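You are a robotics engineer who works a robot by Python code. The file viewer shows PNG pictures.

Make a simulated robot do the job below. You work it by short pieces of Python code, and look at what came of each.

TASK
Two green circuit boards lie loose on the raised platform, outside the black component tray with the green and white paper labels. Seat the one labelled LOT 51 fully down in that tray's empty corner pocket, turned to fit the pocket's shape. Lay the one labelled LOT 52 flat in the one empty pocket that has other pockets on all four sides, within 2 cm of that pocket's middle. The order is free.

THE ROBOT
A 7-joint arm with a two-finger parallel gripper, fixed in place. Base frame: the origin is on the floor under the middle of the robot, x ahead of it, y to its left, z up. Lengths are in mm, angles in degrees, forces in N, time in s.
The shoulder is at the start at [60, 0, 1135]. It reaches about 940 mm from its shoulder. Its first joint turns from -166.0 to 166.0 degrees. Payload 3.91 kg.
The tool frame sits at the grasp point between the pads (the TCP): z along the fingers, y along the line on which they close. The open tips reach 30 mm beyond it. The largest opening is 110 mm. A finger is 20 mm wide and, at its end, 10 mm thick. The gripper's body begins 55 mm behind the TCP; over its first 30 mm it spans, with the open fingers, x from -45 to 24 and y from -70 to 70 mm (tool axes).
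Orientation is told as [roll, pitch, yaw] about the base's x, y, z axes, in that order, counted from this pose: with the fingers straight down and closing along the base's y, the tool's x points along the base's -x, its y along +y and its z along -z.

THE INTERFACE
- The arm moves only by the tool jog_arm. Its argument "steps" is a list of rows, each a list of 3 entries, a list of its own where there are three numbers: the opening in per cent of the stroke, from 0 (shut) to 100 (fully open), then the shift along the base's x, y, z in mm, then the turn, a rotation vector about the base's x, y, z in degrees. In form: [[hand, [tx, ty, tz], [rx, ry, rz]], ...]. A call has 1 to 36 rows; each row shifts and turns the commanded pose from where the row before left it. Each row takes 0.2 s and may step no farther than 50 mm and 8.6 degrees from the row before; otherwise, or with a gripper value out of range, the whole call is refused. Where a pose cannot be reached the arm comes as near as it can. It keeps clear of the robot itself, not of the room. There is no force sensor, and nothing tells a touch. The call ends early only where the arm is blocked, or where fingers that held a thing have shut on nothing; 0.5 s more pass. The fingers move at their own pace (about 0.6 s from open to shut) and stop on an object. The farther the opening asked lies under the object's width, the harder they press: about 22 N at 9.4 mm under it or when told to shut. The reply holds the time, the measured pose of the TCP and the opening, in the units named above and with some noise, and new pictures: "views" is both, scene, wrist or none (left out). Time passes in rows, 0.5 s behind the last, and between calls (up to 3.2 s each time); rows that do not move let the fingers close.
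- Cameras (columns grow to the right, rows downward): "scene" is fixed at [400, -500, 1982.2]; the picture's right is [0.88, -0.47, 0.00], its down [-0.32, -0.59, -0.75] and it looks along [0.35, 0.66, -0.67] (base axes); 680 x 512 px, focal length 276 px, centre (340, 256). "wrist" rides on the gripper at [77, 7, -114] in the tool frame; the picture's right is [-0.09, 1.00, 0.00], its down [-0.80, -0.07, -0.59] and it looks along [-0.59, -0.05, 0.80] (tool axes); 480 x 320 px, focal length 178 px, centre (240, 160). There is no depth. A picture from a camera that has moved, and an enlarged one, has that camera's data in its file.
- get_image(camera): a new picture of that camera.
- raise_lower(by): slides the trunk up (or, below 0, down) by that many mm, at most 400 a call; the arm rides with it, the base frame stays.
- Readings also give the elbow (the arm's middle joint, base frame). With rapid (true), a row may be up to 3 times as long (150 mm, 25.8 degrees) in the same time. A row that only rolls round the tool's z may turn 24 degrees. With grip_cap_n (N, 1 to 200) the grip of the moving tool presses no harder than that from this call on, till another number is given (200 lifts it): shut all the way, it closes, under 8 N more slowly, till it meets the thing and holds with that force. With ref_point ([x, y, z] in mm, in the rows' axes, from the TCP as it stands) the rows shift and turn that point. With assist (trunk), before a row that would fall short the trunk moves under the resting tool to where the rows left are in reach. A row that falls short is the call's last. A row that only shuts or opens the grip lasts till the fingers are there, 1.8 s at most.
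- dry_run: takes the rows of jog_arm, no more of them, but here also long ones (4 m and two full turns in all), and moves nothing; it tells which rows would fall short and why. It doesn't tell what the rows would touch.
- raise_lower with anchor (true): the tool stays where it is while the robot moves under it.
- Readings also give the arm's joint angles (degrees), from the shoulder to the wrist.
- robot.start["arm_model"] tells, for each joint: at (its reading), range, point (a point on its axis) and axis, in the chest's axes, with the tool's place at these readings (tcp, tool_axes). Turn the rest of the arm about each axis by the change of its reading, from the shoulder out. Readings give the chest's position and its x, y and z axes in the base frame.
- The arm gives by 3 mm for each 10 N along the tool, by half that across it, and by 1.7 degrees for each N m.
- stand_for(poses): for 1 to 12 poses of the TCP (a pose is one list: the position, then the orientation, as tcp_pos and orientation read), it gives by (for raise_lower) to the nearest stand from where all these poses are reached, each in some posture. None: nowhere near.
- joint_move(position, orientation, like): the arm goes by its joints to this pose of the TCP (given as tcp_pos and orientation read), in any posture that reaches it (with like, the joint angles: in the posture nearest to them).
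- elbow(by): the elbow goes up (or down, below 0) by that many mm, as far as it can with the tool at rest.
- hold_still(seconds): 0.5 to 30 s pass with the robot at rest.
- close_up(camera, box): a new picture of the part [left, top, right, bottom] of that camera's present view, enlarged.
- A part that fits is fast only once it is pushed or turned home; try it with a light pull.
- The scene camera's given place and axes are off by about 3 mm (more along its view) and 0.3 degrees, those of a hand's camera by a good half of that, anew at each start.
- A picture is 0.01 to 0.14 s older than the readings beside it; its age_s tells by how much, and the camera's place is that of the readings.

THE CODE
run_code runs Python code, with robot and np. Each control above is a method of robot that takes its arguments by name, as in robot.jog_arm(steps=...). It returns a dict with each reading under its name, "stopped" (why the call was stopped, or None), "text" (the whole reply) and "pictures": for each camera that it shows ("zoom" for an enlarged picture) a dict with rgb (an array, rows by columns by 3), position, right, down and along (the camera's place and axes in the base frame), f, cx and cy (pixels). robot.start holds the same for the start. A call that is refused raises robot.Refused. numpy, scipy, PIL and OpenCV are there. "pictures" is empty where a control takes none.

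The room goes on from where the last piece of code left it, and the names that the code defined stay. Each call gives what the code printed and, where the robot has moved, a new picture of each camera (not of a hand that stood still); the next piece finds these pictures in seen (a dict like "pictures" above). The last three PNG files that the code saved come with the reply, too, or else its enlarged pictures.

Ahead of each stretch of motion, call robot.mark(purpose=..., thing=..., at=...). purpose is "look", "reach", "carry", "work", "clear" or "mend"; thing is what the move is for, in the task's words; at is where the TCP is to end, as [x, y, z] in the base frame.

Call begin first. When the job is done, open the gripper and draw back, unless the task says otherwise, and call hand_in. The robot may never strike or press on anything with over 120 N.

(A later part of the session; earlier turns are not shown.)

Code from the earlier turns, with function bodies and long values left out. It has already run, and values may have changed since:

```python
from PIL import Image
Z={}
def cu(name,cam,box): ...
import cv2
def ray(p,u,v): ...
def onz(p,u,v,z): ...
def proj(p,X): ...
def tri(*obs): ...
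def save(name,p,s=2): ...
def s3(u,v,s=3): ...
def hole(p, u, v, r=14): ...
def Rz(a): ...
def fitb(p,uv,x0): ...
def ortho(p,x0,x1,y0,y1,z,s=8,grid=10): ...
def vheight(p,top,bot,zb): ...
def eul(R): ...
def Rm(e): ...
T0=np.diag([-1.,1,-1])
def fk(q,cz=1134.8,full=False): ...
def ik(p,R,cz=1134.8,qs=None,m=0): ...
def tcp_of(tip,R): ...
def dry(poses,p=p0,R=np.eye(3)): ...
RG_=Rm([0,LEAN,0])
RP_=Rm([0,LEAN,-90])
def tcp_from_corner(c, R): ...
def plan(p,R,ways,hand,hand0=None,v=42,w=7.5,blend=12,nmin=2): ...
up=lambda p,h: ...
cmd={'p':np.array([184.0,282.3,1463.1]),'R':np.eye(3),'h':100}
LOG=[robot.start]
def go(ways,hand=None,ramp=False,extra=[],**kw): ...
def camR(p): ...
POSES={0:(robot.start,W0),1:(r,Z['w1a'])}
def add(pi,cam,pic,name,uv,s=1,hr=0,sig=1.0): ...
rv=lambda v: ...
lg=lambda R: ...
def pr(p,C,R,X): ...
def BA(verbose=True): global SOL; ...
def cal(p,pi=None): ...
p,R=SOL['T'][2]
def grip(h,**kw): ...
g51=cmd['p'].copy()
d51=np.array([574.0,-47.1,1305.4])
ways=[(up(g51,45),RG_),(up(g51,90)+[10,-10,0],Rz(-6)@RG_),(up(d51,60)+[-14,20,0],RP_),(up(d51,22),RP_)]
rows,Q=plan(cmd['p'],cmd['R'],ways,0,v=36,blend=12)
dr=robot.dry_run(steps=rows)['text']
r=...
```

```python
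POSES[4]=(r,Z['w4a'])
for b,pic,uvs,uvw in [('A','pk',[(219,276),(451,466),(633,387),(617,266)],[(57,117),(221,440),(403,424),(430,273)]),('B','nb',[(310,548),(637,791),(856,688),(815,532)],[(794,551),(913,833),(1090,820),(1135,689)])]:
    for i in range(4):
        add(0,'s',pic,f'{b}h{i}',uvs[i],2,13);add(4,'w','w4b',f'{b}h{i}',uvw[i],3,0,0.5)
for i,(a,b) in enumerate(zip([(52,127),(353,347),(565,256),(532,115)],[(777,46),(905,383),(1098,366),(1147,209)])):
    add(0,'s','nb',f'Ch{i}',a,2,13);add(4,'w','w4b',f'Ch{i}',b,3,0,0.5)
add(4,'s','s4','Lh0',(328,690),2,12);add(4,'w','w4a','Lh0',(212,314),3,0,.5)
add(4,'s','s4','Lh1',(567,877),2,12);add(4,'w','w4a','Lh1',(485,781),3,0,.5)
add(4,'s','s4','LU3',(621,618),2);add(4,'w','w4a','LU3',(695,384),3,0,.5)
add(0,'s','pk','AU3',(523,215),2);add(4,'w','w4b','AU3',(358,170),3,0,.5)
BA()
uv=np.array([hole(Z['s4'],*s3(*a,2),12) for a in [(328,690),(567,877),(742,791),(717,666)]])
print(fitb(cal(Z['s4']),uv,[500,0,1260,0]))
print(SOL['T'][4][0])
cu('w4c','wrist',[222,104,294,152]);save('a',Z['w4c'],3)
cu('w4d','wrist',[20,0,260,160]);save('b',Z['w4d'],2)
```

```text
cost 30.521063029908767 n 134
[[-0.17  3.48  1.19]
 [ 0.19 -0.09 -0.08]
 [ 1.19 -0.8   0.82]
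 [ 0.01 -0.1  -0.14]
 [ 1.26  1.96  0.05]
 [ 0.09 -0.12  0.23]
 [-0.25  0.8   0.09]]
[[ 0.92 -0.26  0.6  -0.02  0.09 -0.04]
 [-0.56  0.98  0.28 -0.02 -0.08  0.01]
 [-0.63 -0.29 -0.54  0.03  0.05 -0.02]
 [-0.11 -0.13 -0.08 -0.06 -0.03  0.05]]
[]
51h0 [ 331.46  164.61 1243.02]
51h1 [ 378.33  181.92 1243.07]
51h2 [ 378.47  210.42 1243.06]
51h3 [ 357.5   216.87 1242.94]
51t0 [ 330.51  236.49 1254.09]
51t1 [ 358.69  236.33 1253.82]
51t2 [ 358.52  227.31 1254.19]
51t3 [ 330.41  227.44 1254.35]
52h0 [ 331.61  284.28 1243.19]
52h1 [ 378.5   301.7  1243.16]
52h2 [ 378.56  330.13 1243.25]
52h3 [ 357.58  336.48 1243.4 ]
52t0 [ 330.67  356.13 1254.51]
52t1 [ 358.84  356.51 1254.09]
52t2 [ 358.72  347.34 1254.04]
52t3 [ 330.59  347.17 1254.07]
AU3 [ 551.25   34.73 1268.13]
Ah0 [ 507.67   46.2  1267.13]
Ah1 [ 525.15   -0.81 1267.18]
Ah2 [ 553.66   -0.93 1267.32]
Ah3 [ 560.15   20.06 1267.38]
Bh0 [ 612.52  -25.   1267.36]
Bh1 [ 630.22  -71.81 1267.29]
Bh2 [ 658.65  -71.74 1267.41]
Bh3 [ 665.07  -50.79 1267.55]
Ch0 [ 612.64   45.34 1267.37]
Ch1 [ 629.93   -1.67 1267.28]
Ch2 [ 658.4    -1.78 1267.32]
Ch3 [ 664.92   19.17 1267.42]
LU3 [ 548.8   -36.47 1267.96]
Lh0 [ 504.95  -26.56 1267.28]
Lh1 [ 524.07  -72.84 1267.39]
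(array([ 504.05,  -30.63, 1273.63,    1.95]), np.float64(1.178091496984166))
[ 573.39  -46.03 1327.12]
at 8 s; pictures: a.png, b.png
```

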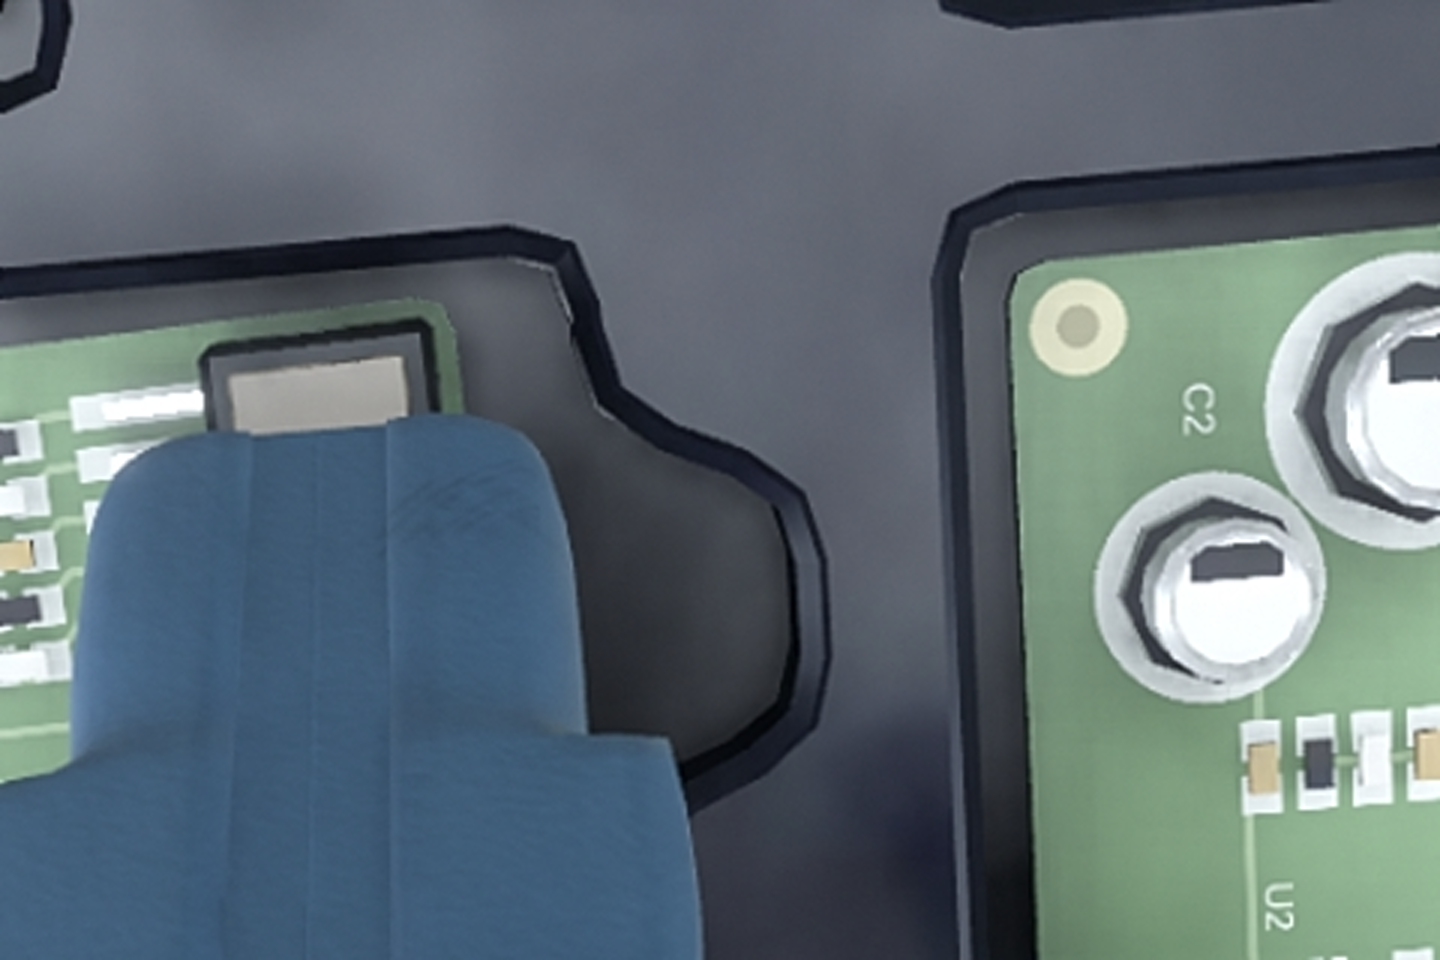

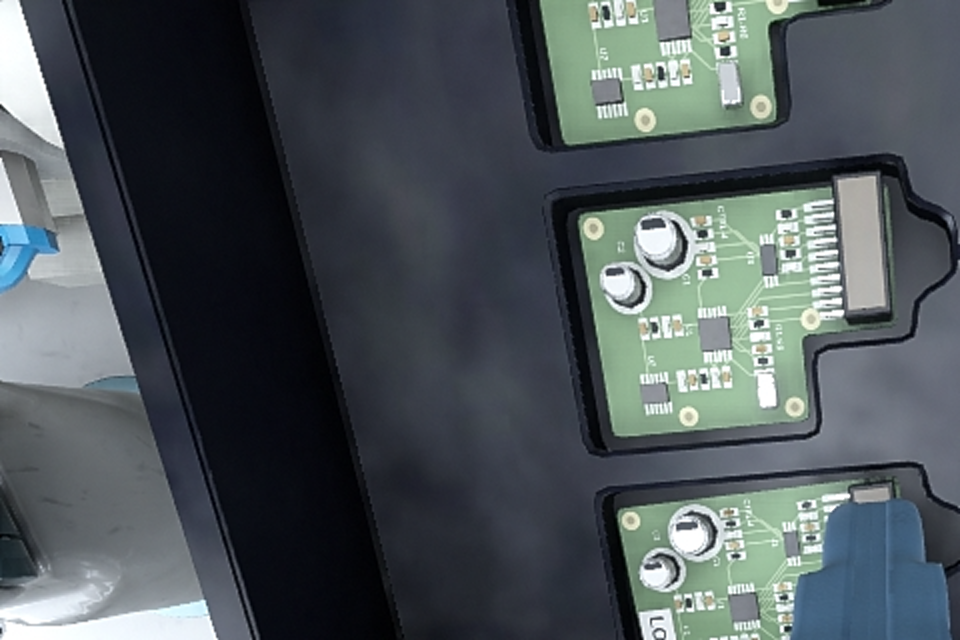

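```python
pw=cal(Z['w4a'],4);ps=cal(Z['pk'])
for a,b in [((1088,146),(884,361)),((108,231),(319,604)),((221,875),(478,951)),((1114,232),(919,394)),((1228,289),(994,398))]:
    print(tri((pw,*s3(*a)),(ps,*s3(*b,2))))
pc=cal(Z['w4c'],4)
print('notch inner',np.array([onz(pc,*s3(*a),1274) for a in [(300,276),(555,268),(600,405),(660,452),(725,472),(778,508),(795,570),(799,650),(790,708),(745,755),(680,785)]]))
print('left/bottom inner',np.array([onz(pw,*s3(*a),1274) for a in [(140,350),(215,780),(400,858)]]))
# rim: plane through wrist line, intersect with scene ray
pd_=cal(Z['w4d'],4);o,d1=ray(pd_,*s3(97,0,2));_,d2=ray(pd_,*s3(278,638,2));n=np.cross(d1,d2)
for uv in [(232,0),(430,580)]:
    a,d=ray(cal(Z['rim']),*s3(*uv,2));print('rim',a+d*((o-a)@n)/(d@n))
Image.fromarray(ortho(cal(Z['pk2']),595,715,50,200,1275.5,s=8,grid=5)).save('a.png')
uv=np.array([hole(Z['pk2'],*s3(*a,2),13) for a in [(602,776),(823,933),(985,869),(964,768)]]);print(np.array([onz(cal(Z['pk2']),*a,1267.3) for a in uv]))
for cz in [1134.8,1164.8]:
  for lean in [0,8,12,16,20]:
    R=Rm([0,lean,-90])
    print(cz,lean,[(z,)+(lambda a:(a[0][[3,5]].round(0).tolist(),round(a[1],1)))(ik(tcp_from_corner([679,164,z],R),R,cz,qs=[np.array([-15,45,0,20,0,100,90.])])) for z in (1270,1290,1300)])
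```

```text
(array([ 586.03,  -18.38, 1273.73]), [0.1, 0.1])
(array([ 499.46,  -18.24, 1274.13]), [0.16, 0.16])
(array([ 499.  ,  -78.23, 1273.65]), [0.44, 0.44])
(array([ 587.91,  -25.85, 1273.65]), [0.24, 0.24])
(array([ 597.34,  -31.5 , 1273.41]), [0.08, 0.08])
notch inner [[ 571.72  -18.78 1274.  ]
 [ 584.89  -19.49 1274.  ]
 [ 586.73  -26.61 1274.  ]
 [ 589.68  -29.27 1274.  ]
 [ 592.99  -30.58 1274.  ]
 [ 595.64  -32.66 1274.  ]
 [ 596.34  -35.95 1274.  ]
 [ 596.32  -40.16 1274.  ]
 [ 595.68  -43.18 1274.  ]
 [ 593.16  -45.5  1274.  ]
 [ 589.62  -46.83 1274.  ]]
left/bottom inner [[ 500.55  -28.87 1274.  ]
 [ 500.57  -68.99 1274.  ]
 [ 516.89  -77.88 1274.  ]]
rim [ 431.85   35.03 1305.03]
rim [ 427.52  -82.77 1301.56]
[[ 613.94  116.06 1267.3 ]
 [ 631.18   69.   1267.3 ]
 [ 659.64   68.83 1267.3 ]
 [ 666.35   89.73 1267.3 ]]
1134.8 0 [(1270, [12.0, 113.0], np.float64(6.1)), (1290, [12.0, 113.0], np.float64(13.7)), (1300, [12.0, 113.0], np.float64(17.6))]
1134.8 8 [(1270, [12.0, 112.0], np.float64(0.5)), (1290, [12.0, 112.0], np.float64(8.1)), (1300, [12.0, 112.0], np.float64(12.1))]
1134.8 12 [(1270, [23.0, 105.0], np.float64(0.0)), (1290, [12.0, 112.0], np.float64(5.1)), (1300, [12.0, 111.0], np.float64(9.0))]
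1134.8 16 [(1270, [28.0, 102.0], np.float64(0.0)), (1290, [12.0, 111.0], np.float64(1.9)), (1300, [12.0, 111.0], np.float64(5.8))]
1134.8 20 [(1270, [33.0, 99.0], np.float64(0.0)), (1290, [20.0, 106.0], np.float64(0.0)), (1300, [12.0, 111.0], np.float64(2.5))]
1164.8 0 [(1270, [27.0, 104.0], np.float64(0.0)), (1290, [12.0, 113.0], np.float64(2.4)), (1300, [12.0, 113.0], np.float64(6.1))]
1164.8 8 [(1270, [34.0, 98.0], np.float64(0.0)), (1290, [24.0, 105.0], np.float64(0.0)), (1300, [12.0, 112.0], np.float64(0.5))]
1164.8 12 [(1270, [37.0, 96.0], np.float64(0.0)), (1290, [29.0, 102.0], np.float64(0.0)), (1300, [23.0, 105.0], np.float64(0.0))]
1164.8 16 [(1270, [40.0, 94.0], np.float64(0.0)), (1290, [33.0, 99.0], np.float64(0.0)), (1300, [28.0, 102.0], np.float64(0.0))]
1164.8 20 [(1270, [43.0, 92.0], np.float64(0.0)), (1290, [37.0, 96.0], np.float64(0.0)), (1300, [33.0, 99.0], np.float64(0.0))]
at 8 s; pictures: a.png
```

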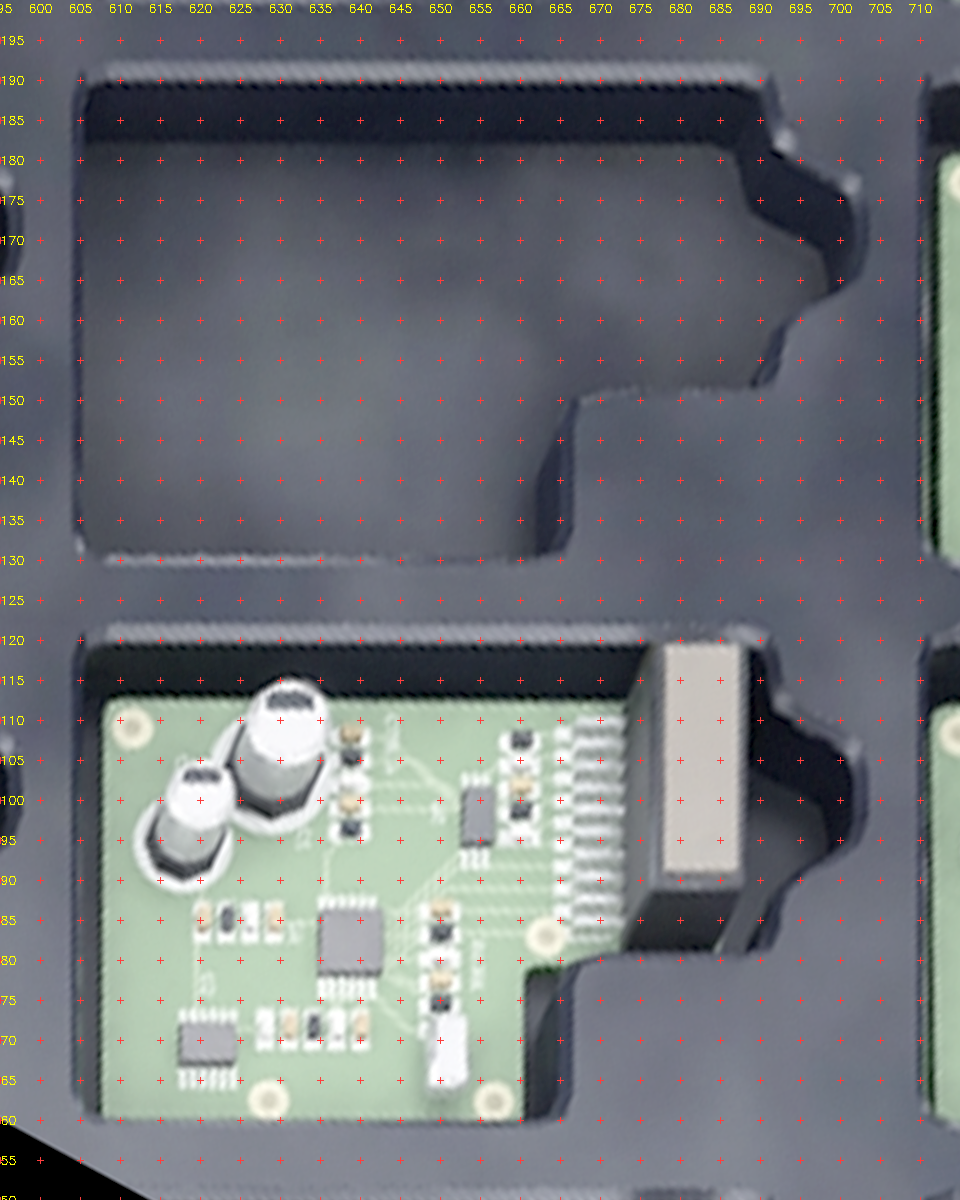

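```python
robot.mark(purpose='clear',thing='circuit board LOT 51',at=[573.4,-46,1357])
r=robot.raise_lower(by=30);print(r['text'])
cmd['p']=(np.array(r['tcp_pos'])+SOL['T'][4][0]+[0,0,r['chest position'][2]-1134.85])/2;cmd['R']=Rm(r['orientation'])
LEAN=14;RG_=Rm([0,LEAN,0]);RP_=Rm([0,LEAN,-90])
g52=tcp_from_corner([351.5,351.8,1245.5],RG_)
h52=SOL['X']['52h0']
d52=np.array([612.5,184.8,1267.3])+Rz(-90)@(g52-h52);print(g52,d52)
ways=[(np.array([385,300,1366.]),Rz(-6)@RG_),(up(g52,55),RG_),(up(g52,0.5),RG_)]
rows,Q=plan(cmd['p'],cmd['R'],ways,20,0,v=40,w=7.8,blend=14);print(Q.round(0))
print(robot.dry_run(steps=rows)['text'])
print(dry(ways+[(up(g52,40),RG_),(up(g52,85)+[15,-5,0],Rz(-8)@RG_),(up(d52,58)+[-130,65,0],Rz(15)@RP_),(up(d52,24),RP_),(d52,RP_)],cmd['p'],cmd['R']))
```

```text
t: 9.0
tcp_pos: [573.9, -45.6, 1354.8]
orientation: [0.1, 22.8, -90.1]
width: 0.0
joint angles: [-7.0, 24.9, -33.0, 66.6, 34.6, 100.6, 69.4]
elbow: [249.0, 3.5, 1495.5]
trunk travel left (down, up): [-610.0, 0.0]
chest position: [-0.1, 1.1, 1163.7]
chest axes: [[1.0, 0.0, -0.0001], [0.0, 1.0, -0.0001], [0.0001, 0.0001, 1.0]]
[ 349.05  351.8  1277.03] [ 680.02  167.36 1301.14]
[[ 574.  -46. 1355.    0.    0.    0.]
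 [ 568.  -36. 1356.   -0.   -0.    2.]
 [ 555.  -11. 1356.   -1.   -1.    8.]
 [ 537.   21. 1357.   -1.   -1.   16.]
 [ 520.   52. 1358.   -2.   -2.   24.]
 [ 503.   84. 1359.   -3.   -2.   32.]
 [ 486.  116. 1360.   -3.   -3.   39.]
 [ 468.  147. 1361.   -4.   -4.   47.]
 [ 451.  179. 1362.   -5.   -4.   55.]
 [ 434.  211. 1363.   -5.   -5.   62.]
 [ 416.  242. 1364.   -6.   -5.   70.]
 [ 399.  274. 1365.   -7.   -6.   78.]
 [ 381.  305. 1361.   -7.   -6.   84.]
 [ 362.  334. 1344.   -7.   -7.   88.]
 [ 350.  351. 1317.   -7.   -7.   90.]
 [ 349.  352. 1287.   -7.   -7.   90.]
 [ 349.  352. 1278.   -7.   -7.   90.]]
every row is in reach
every row is in reach
at 9 s; pictures: scene, wrist
```

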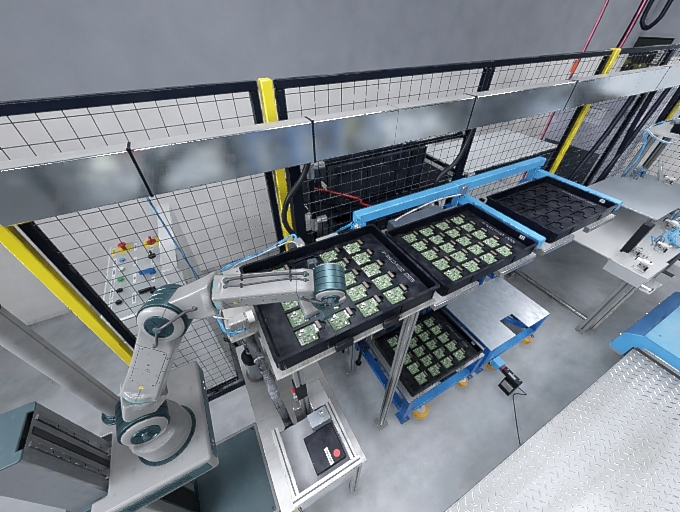

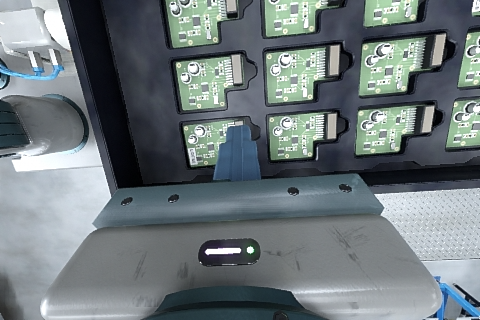

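```python
cu('duct','scene',[210,95,330,200]);save('a',Z['duct'],2)
print(seen['wrist']['position'])
```

```text
[ 579.7  -19.6 1492.8]
at 9 s; pictures: a.png
```

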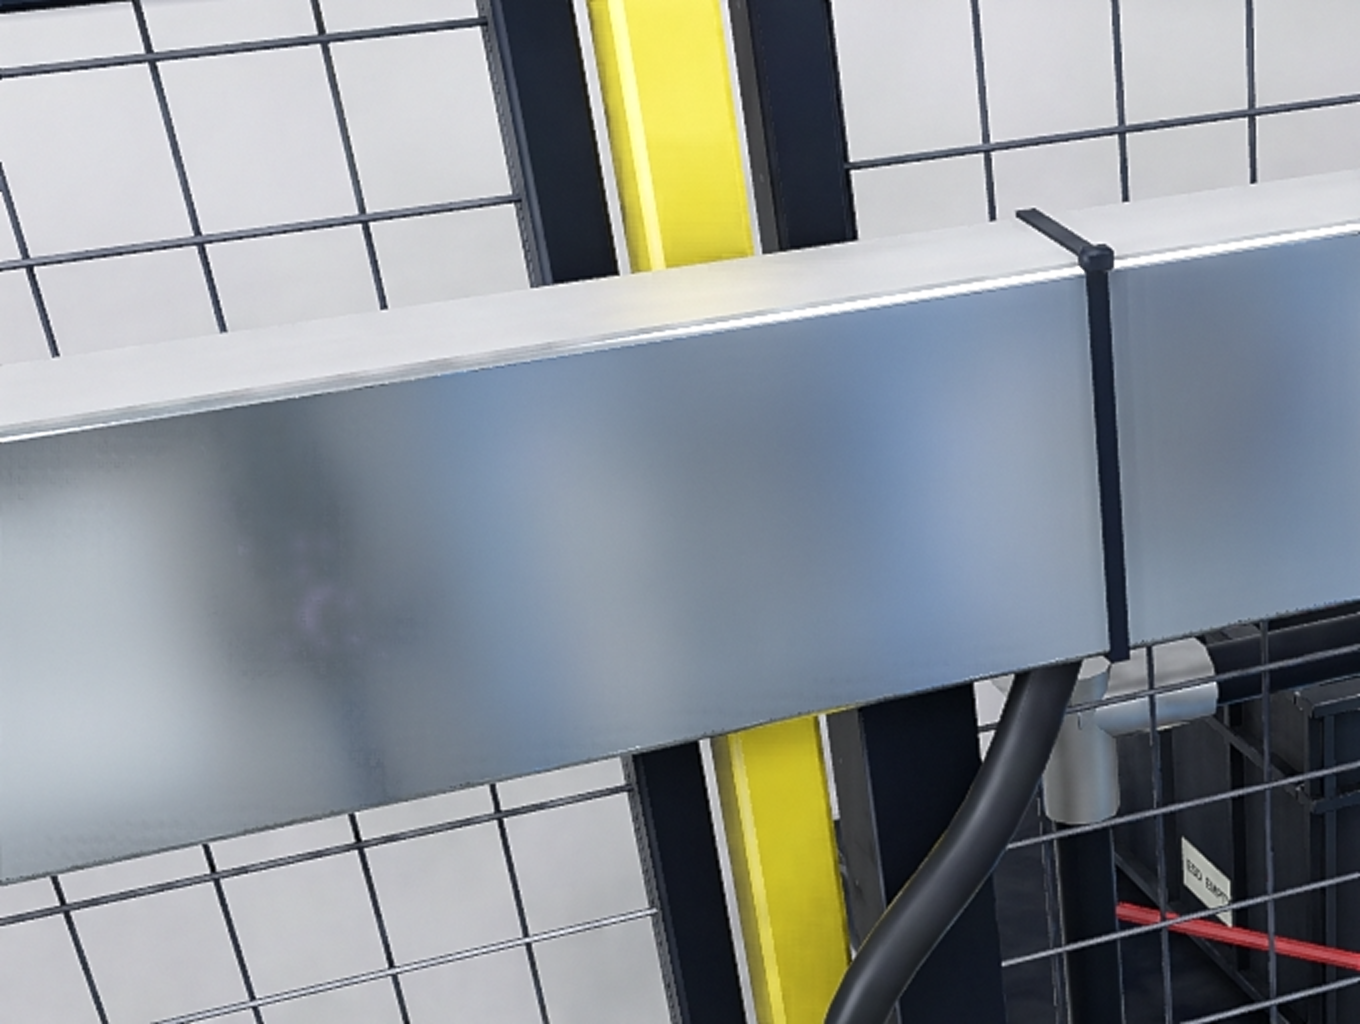

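```python
pd2=cal(Z['duct'])
def ony(p,u,v,y):
    o,d=ray(p,u,v);return o+d*(y-o[1])/d[1]
for yb in [510,530,550]:
    B=ony(pd2,*s3(1026,216,2),yb);F=onz(pd2,*s3(1097,262,2),B[2]);print(B,F,ony(pd2,*s3(1119,652,2),F[1]))
```

```text
[ 801.79  510.   1699.55] [ 801.5   445.32 1699.55] [ 800.74  445.32 1558.18]
[ 809.78  530.   1693.91] [ 809.48  464.04 1693.91] [ 808.7   464.04 1549.73]
[ 817.76  550.   1688.27] [ 817.47  482.75 1688.27] [ 816.67  482.75 1541.28]
at 9 s; pictures: none, as the robot has not moved
```

```python
robot.mark(purpose='reach',thing='circuit board LOT 52',at=g52.tolist())
ways=[(np.array([385,300,1366.]),Rz(-6)@RG_),(up(g52,58),RG_),(up(g52,14),RG_)]
r=go(ways,hand=20,v=40,w=7.8,blend=14)
cu('w5a','wrist',[160,104,280,184]);cu('s5','scene',[200,258,248,298]);cu('s5k','scene',[288,314,336,352])
save('a',Z['w5a'],3);save('b',Z['s5'],2);save('c',Z['s5k'],2)
```

```text
16 rows; cmd [ 349.05  351.8  1291.03] [ 0. 14.  0.]
t: 12.6
tcp_pos: [349.9, 351.9, 1292.4]
orientation: [-0.3, 14.0, -0.2]
width: 22.2
joint angles: [-47.2, 15.5, -1.4, 85.5, 10.3, 89.1, 45.0]
elbow: [156.7, 101.0, 1518.9]
joints allow a turn about the tool's z of: [130.0, -220.0]
trunk travel left (down, up): [-610.0, 0.0]
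chest position: [-0.1, 1.2, 1163.8]
chest axes: [[1.0, 0.0, -0.0001], [0.0, 1.0, -0.0002], [0.0001, 0.0002, 1.0]]
at 13 s; pictures: scene, wrist, a.png, b.png, c.png
```

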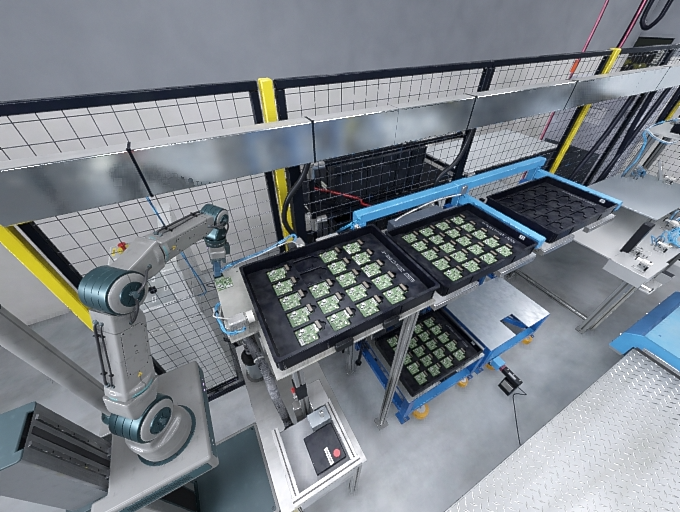

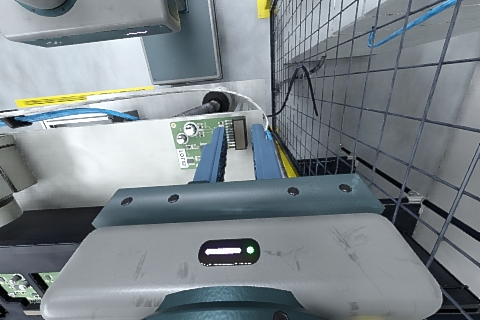

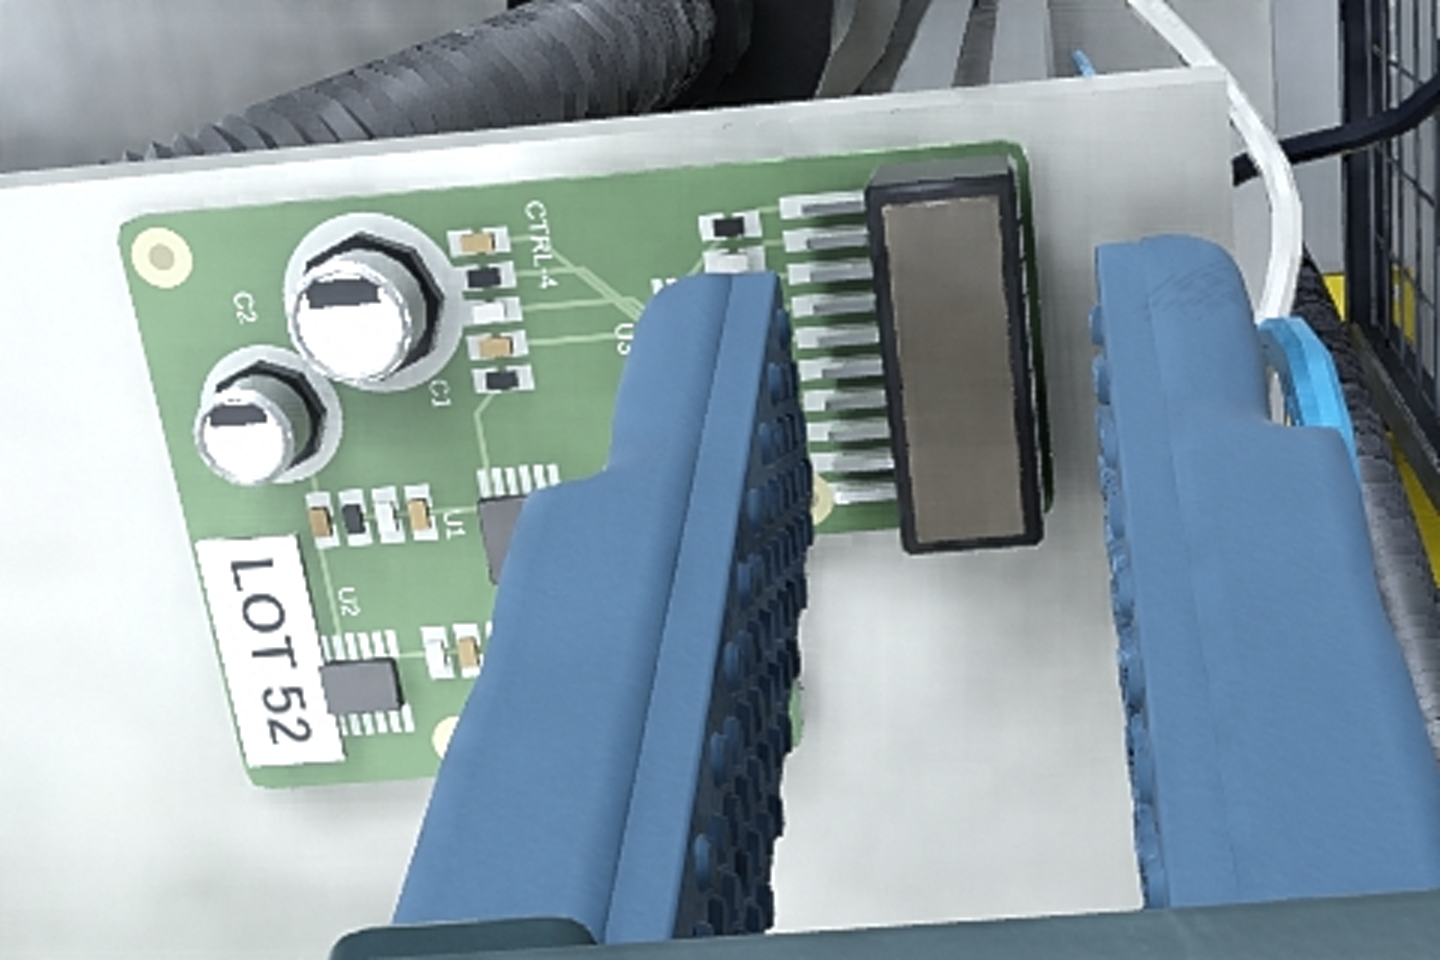

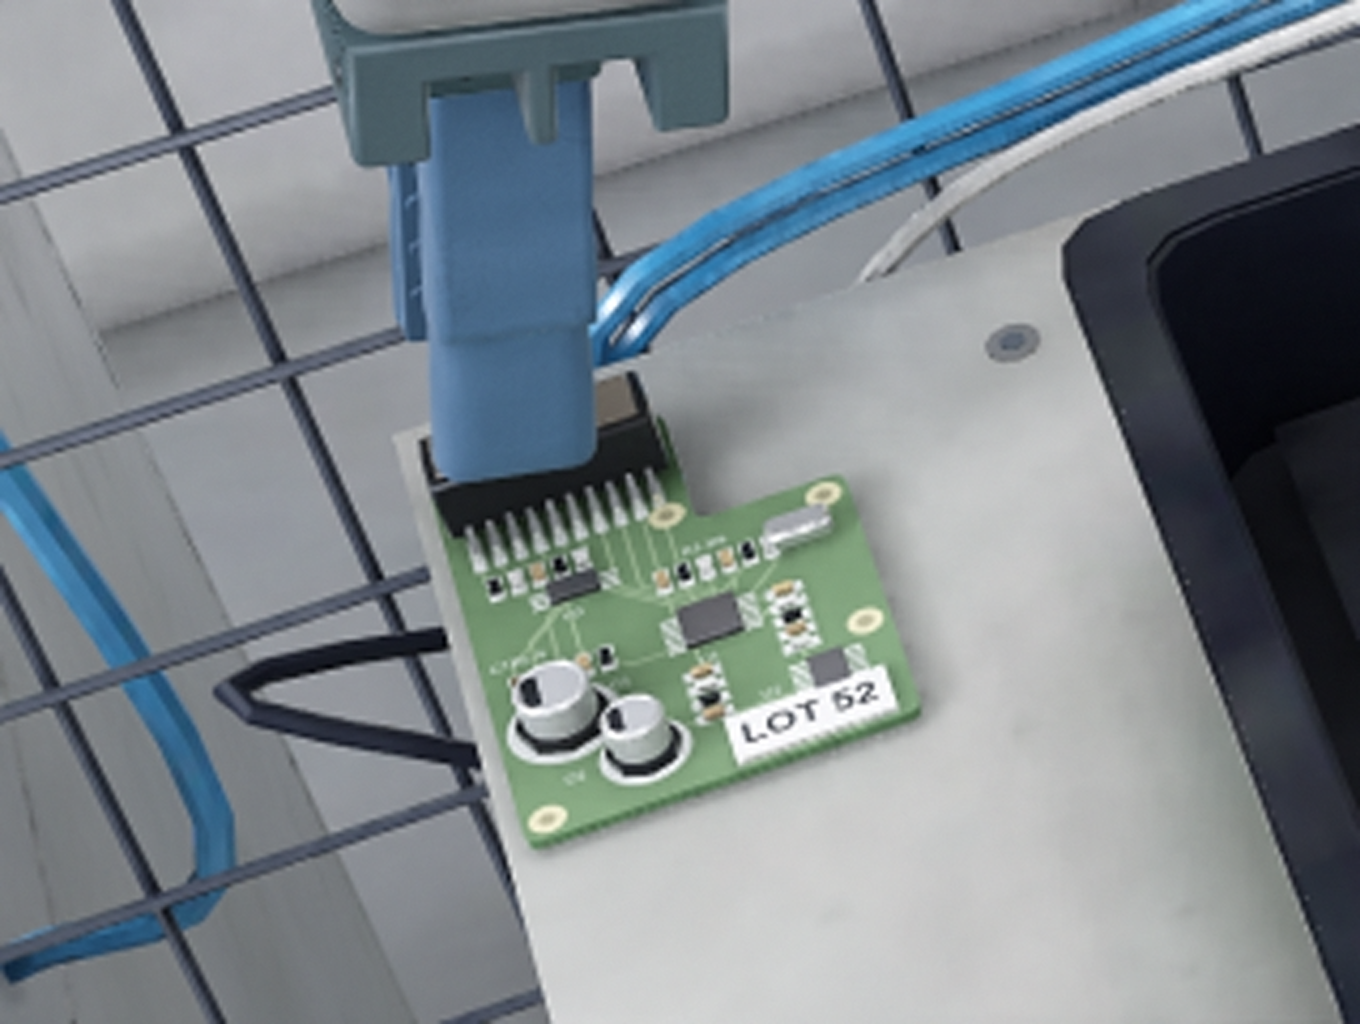

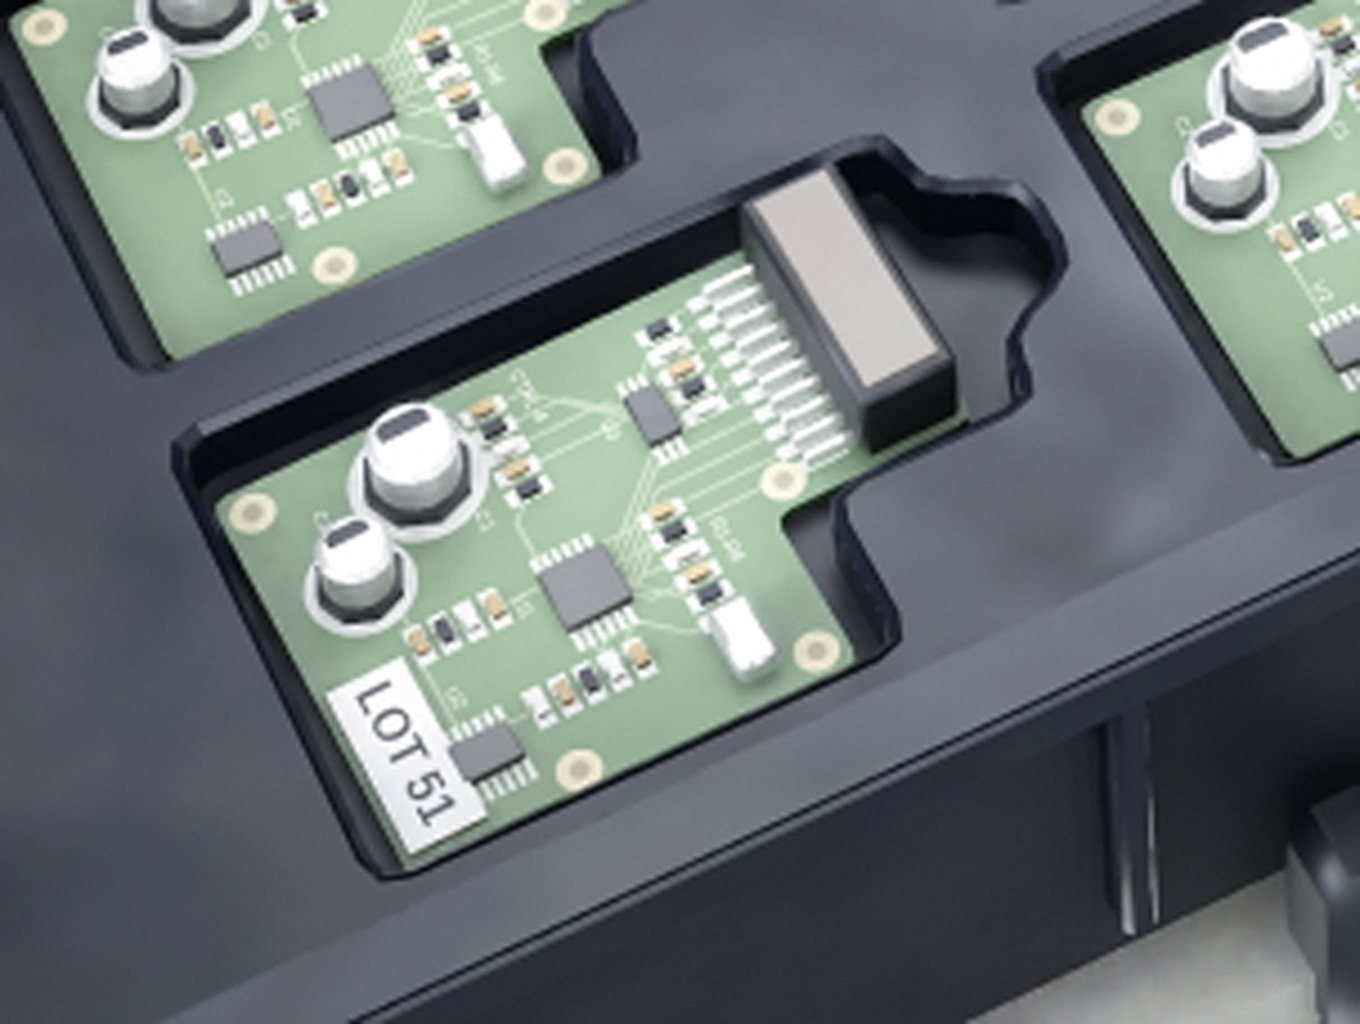

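```python
POSES[5]=(r,Z['w5a'])
for n,uv in [('52h0',(162,257)),('52t0',(997,196)),('52t1',(1027,534)),('52t2',(918,542)),('52t3',(881,206))]: add(5,'w','w5a',n,uv,3,0,0.6)
add(5,'w','w5a','F+-',(776,272),3);add(5,'w','w5a','F++',(1096,245),3);add(5,'s','s5','F++',(408,341),2,sig=2)
add(5,'s','s5k','Lh0',(253,513),2);add(5,'s','s5k','Lh1',(579,771),2);add(5,'s','s5k','LU3',(653,417),2)
add(5,'s','s5k','Lt3',(753,203),2);add(4,'w','w4c','Lt3',(229,373),3)
add(5,'s','s5k','Lt0',(826,168),2);add(4,'w','w4c','Lt0',(402,355),3)
BA(False)
for n in SOL['X']:
    if n[0]=='L' or n[:2] in('52','Ah'):print(n,SOL['X'][n])
p,R=SOL['T'][5];print(p,eul(R@T0),'corner',p+R@[-10,0,30])
```

```text
cost 39.934695740101446 n 164
[[-1.2   3.52  1.62]
 [ 0.17 -0.15 -0.12]
 [ 1.17 -0.67  0.85]
 [ 0.   -0.08 -0.11]
 [ 1.27  1.83 -0.28]
 [ 0.07 -0.1   0.23]
 [-0.25  0.82  0.02]]
[[ 0.92 -0.2   0.63 -0.01  0.07 -0.01]
 [-0.49  1.06  0.21 -0.01 -0.09  0.03]
 [-0.56 -0.2  -0.63  0.04  0.03 -0.01]
 [-0.1  -0.21 -0.06 -0.08 -0.04  0.07]
 [-0.2   0.25  0.14 -0.04  0.07 -0.1 ]]
[]
52h0 [ 331.77  284.61 1242.7 ]
52h1 [ 378.7   301.92 1242.98]
52h2 [ 378.77  330.41 1243.05]
52h3 [ 357.76  336.79 1243.2 ]
52t0 [ 330.81  356.65 1254.12]
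52t1 [ 358.99  356.81 1253.98]
52t2 [ 358.9   347.64 1253.91]
52t3 [ 330.75  347.49 1253.94]
Ah0 [ 507.69   46.14 1267.29]
Ah1 [ 525.16   -0.89 1267.33]
Ah2 [ 553.69   -1.01 1267.47]
Ah3 [ 560.18   19.99 1267.54]
LU3 [ 548.79  -36.59 1267.86]
Lh0 [ 504.94  -26.65 1267.38]
Lh1 [ 524.01  -72.99 1267.37]
Lt0 [ 576.86  -23.19 1279.11]
Lt3 [ 567.91  -23.33 1278.64]
[ 349.7   352.15 1292.54] [-0.34 14.07 -0.31] corner [ 352.11  351.96 1261.01]
at 13 s; pictures: none, as the robot has not moved
```

```python
cmd['p']=SOL['T'][5][0].copy();cmd['R']=SOL['T'][5][1]@T0
g52=tcp_from_corner([351.6,352.1,1245.2],RG_)
robot.mark(purpose='reach',thing='circuit board LOT 52',at=g52.tolist())
z0=[0,0,0]
r=go([(g52,RG_)],v=10,extra=[[20,z0,z0],[0,z0,z0]],grip_cap_n=12)
cu('w6a','wrist',[160,104,280,184]);cu('s6','scene',[200,258,248,298])
save('a',Z['w6a'],3);save('b',Z['s6'],2);r6=r
```

```text
4 rows; cmd [ 349.15  352.1  1276.73] [ 0. 14.  0.]
t: 14.7
tcp_pos: [349.3, 351.6, 1276.8]
orientation: [0.3, 14.3, 0.3]
width: 11.2
joint angles: [-46.9, 15.5, -1.2, 87.9, 10.6, 86.4, 43.8]
elbow: [153.2, 99.6, 1521.5]
joints allow a turn about the tool's z of: [130.0, -220.0]
trunk travel left (down, up): [-610.0, 0.0]
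chest position: [-0.1, 1.2, 1163.8]
chest axes: [[1.0, 0.0, -0.0001], [0.0, 1.0, -0.0002], [0.0001, 0.0002, 1.0]]
at 15 s; pictures: scene, wrist, a.png, b.png
```

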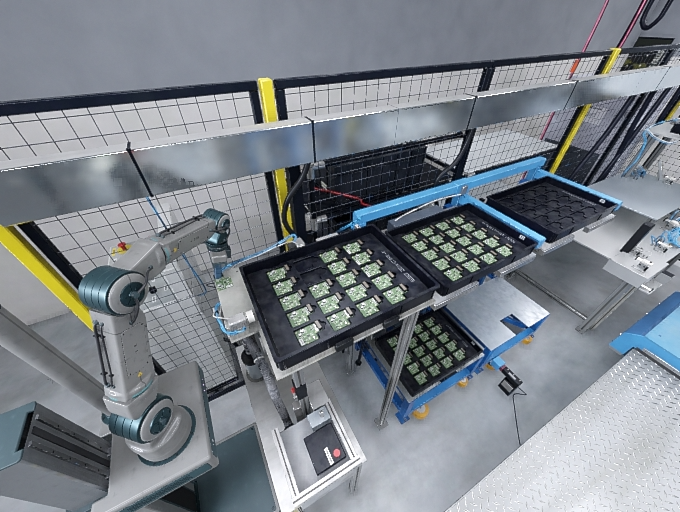

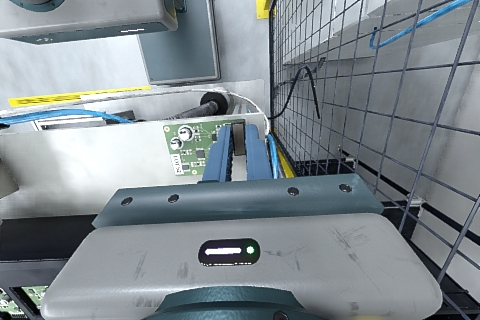

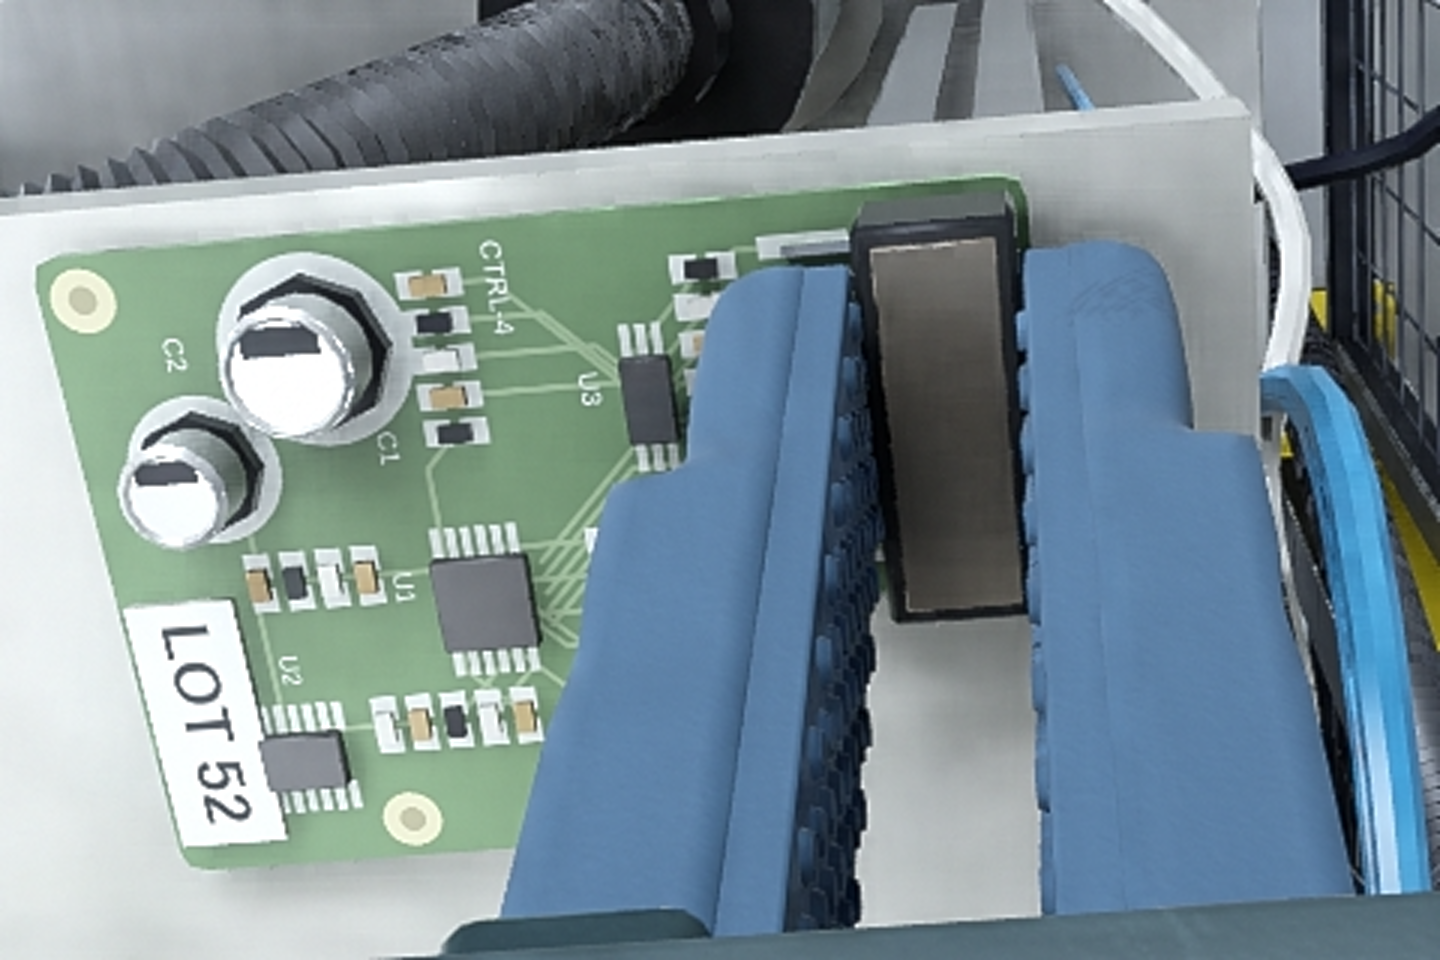

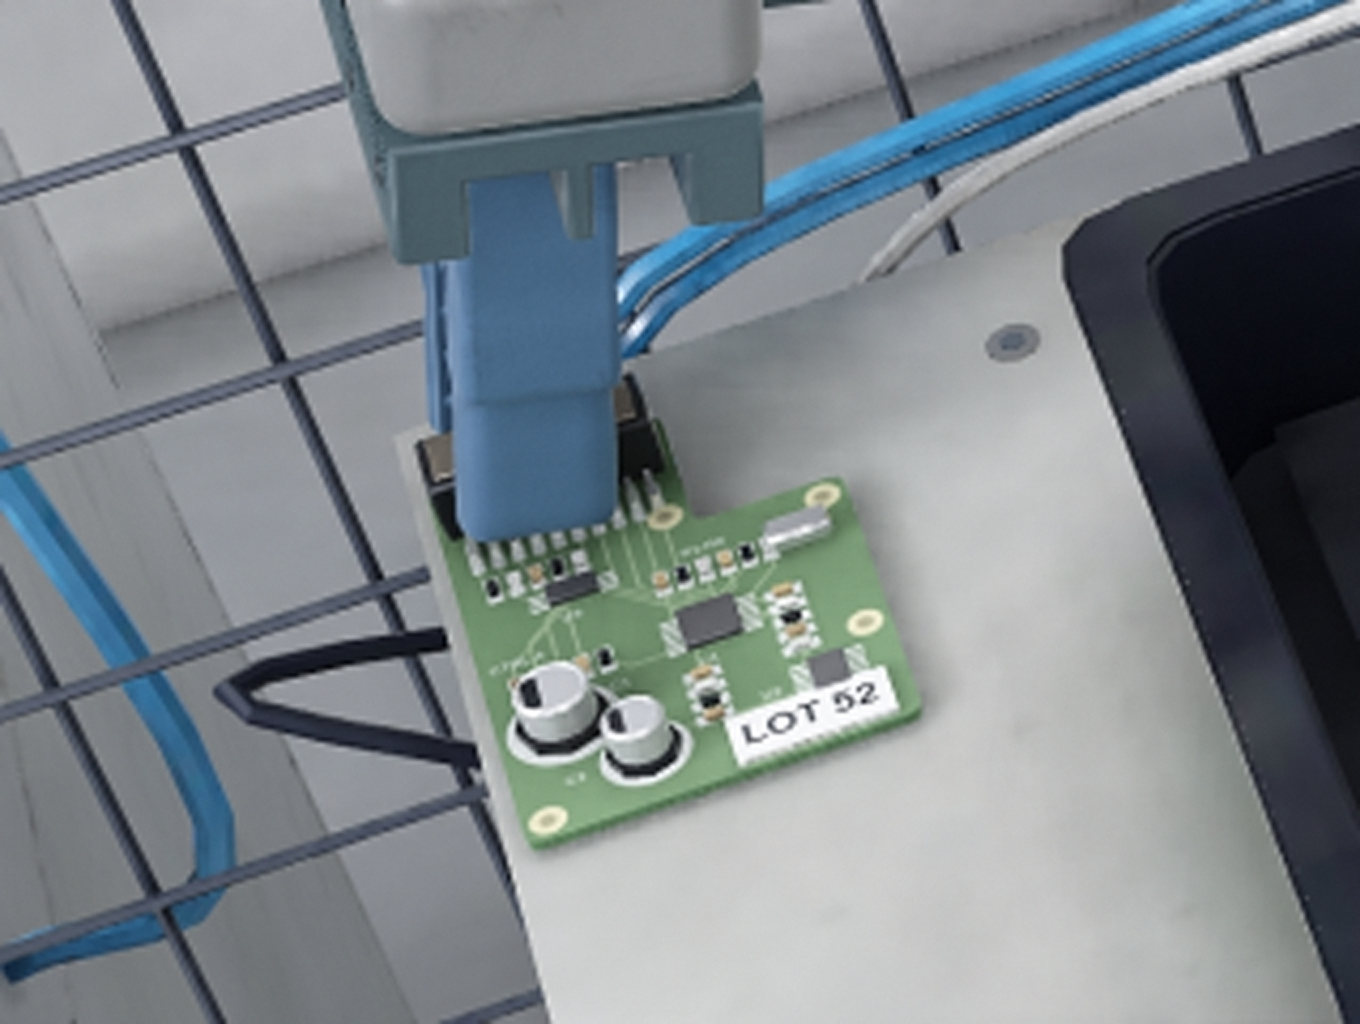

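```python
d52=np.array([612.5,184.8,1267.3])+Rz(-90)@(g52-np.array([331.8,284.5,1243.05]))
robot.mark(purpose='carry',thing='circuit board LOT 52',at=d52.tolist())
r=go([(up(g52,12),RG_)],v=14)
cu('w7a','wrist',[160,104,280,184]);cu('s7','scene',[200,258,248,298])
r=robot.hold_still(seconds=1.0);print(r['text'])
cu('w8a','wrist',[160,104,280,184]);cu('s8','scene',[200,258,248,298])
FE=np.array([s3(*a) for a in [(83,300),(412,818),(648,399),(701,268),(427,285),(367,576),(455,720),(259,585),(873,250),(991,240),(908,608)]],np.float32)
def track(a,b,F=FE):
    g=lambda p:cv2.GaussianBlur(cv2.cvtColor(p['rgb'],cv2.COLOR_RGB2GRAY),(3,3),0)
    q,st,e=cv2.calcOpticalFlowPyrLK(g(Z[a]),g(Z[b]),F.reshape(-1,1,2),None,winSize=(21,21),maxLevel=2);return q.reshape(-1,2)
print(np.c_[track('w6a','w7a')-FE,track('w6a','w8a')-FE])
save('a',Z['w8a'],3);save('b',Z['s8'],2)
```

```text
3 rows; cmd [ 349.15  352.1  1288.73] [ 0. 14.  0.]
t: 15.8
tcp_pos: [347.8, 352.2, 1289.2]
orientation: [0.2, 14.2, 0.3]
width: 11.2
joint angles: [-47.0, 15.4, -1.1, 86.2, 10.4, 88.3, 44.3]
elbow: [154.4, 98.9, 1520.3]
joints allow a turn about the tool's z of: [130.0, -220.0]
trunk travel left (down, up): [-610.0, 0.0]
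chest position: [-0.1, 1.3, 1163.7]
chest axes: [[1.0, 0.0, -0.0001], [0.0, 1.0, -0.0002], [0.0001, 0.0002, 1.0]]
t: 16.8
tcp_pos: [348.2, 352.0, 1289.2]
orientation: [0.2, 14.0, 0.5]
width: 11.2
joint angles: [-46.9, 15.4, -1.1, 86.1, 10.4, 88.3, 44.3]
elbow: [154.4, 98.9, 1520.3]
trunk travel left (down, up): [-610.0, 0.0]
chest position: [-0.1, 1.3, 1163.7]
chest axes: [[1.0, 0.0, -0.0001], [0.0, 1.0, -0.0003], [0.0001, 0.0003, 1.0]]
[[ 0.03 -0.02 -0.02  0.01]
 [-0.02  0.   -0.03 -0.01]
 [ 0.1   0.06 -0.47 -1.45]
 [-0.   -0.03 -0.01  0.07]
 [ 0.01 -0.01  0.09 -0.02]
 [ 0.01 -0.01 -0.19 -0.07]
 [-0.   -0.03  0.03 -0.04]
 [ 0.01  0.   -0.1  -0.07]
 [ 0.09 -0.1  -0.02 -0.12]
 [-0.04 -0.23 -0.31 -0.28]
 [ 0.07 -0.32  0.04 -0.1 ]]
at 17 s; pictures: scene, wrist, a.png, b.png
```

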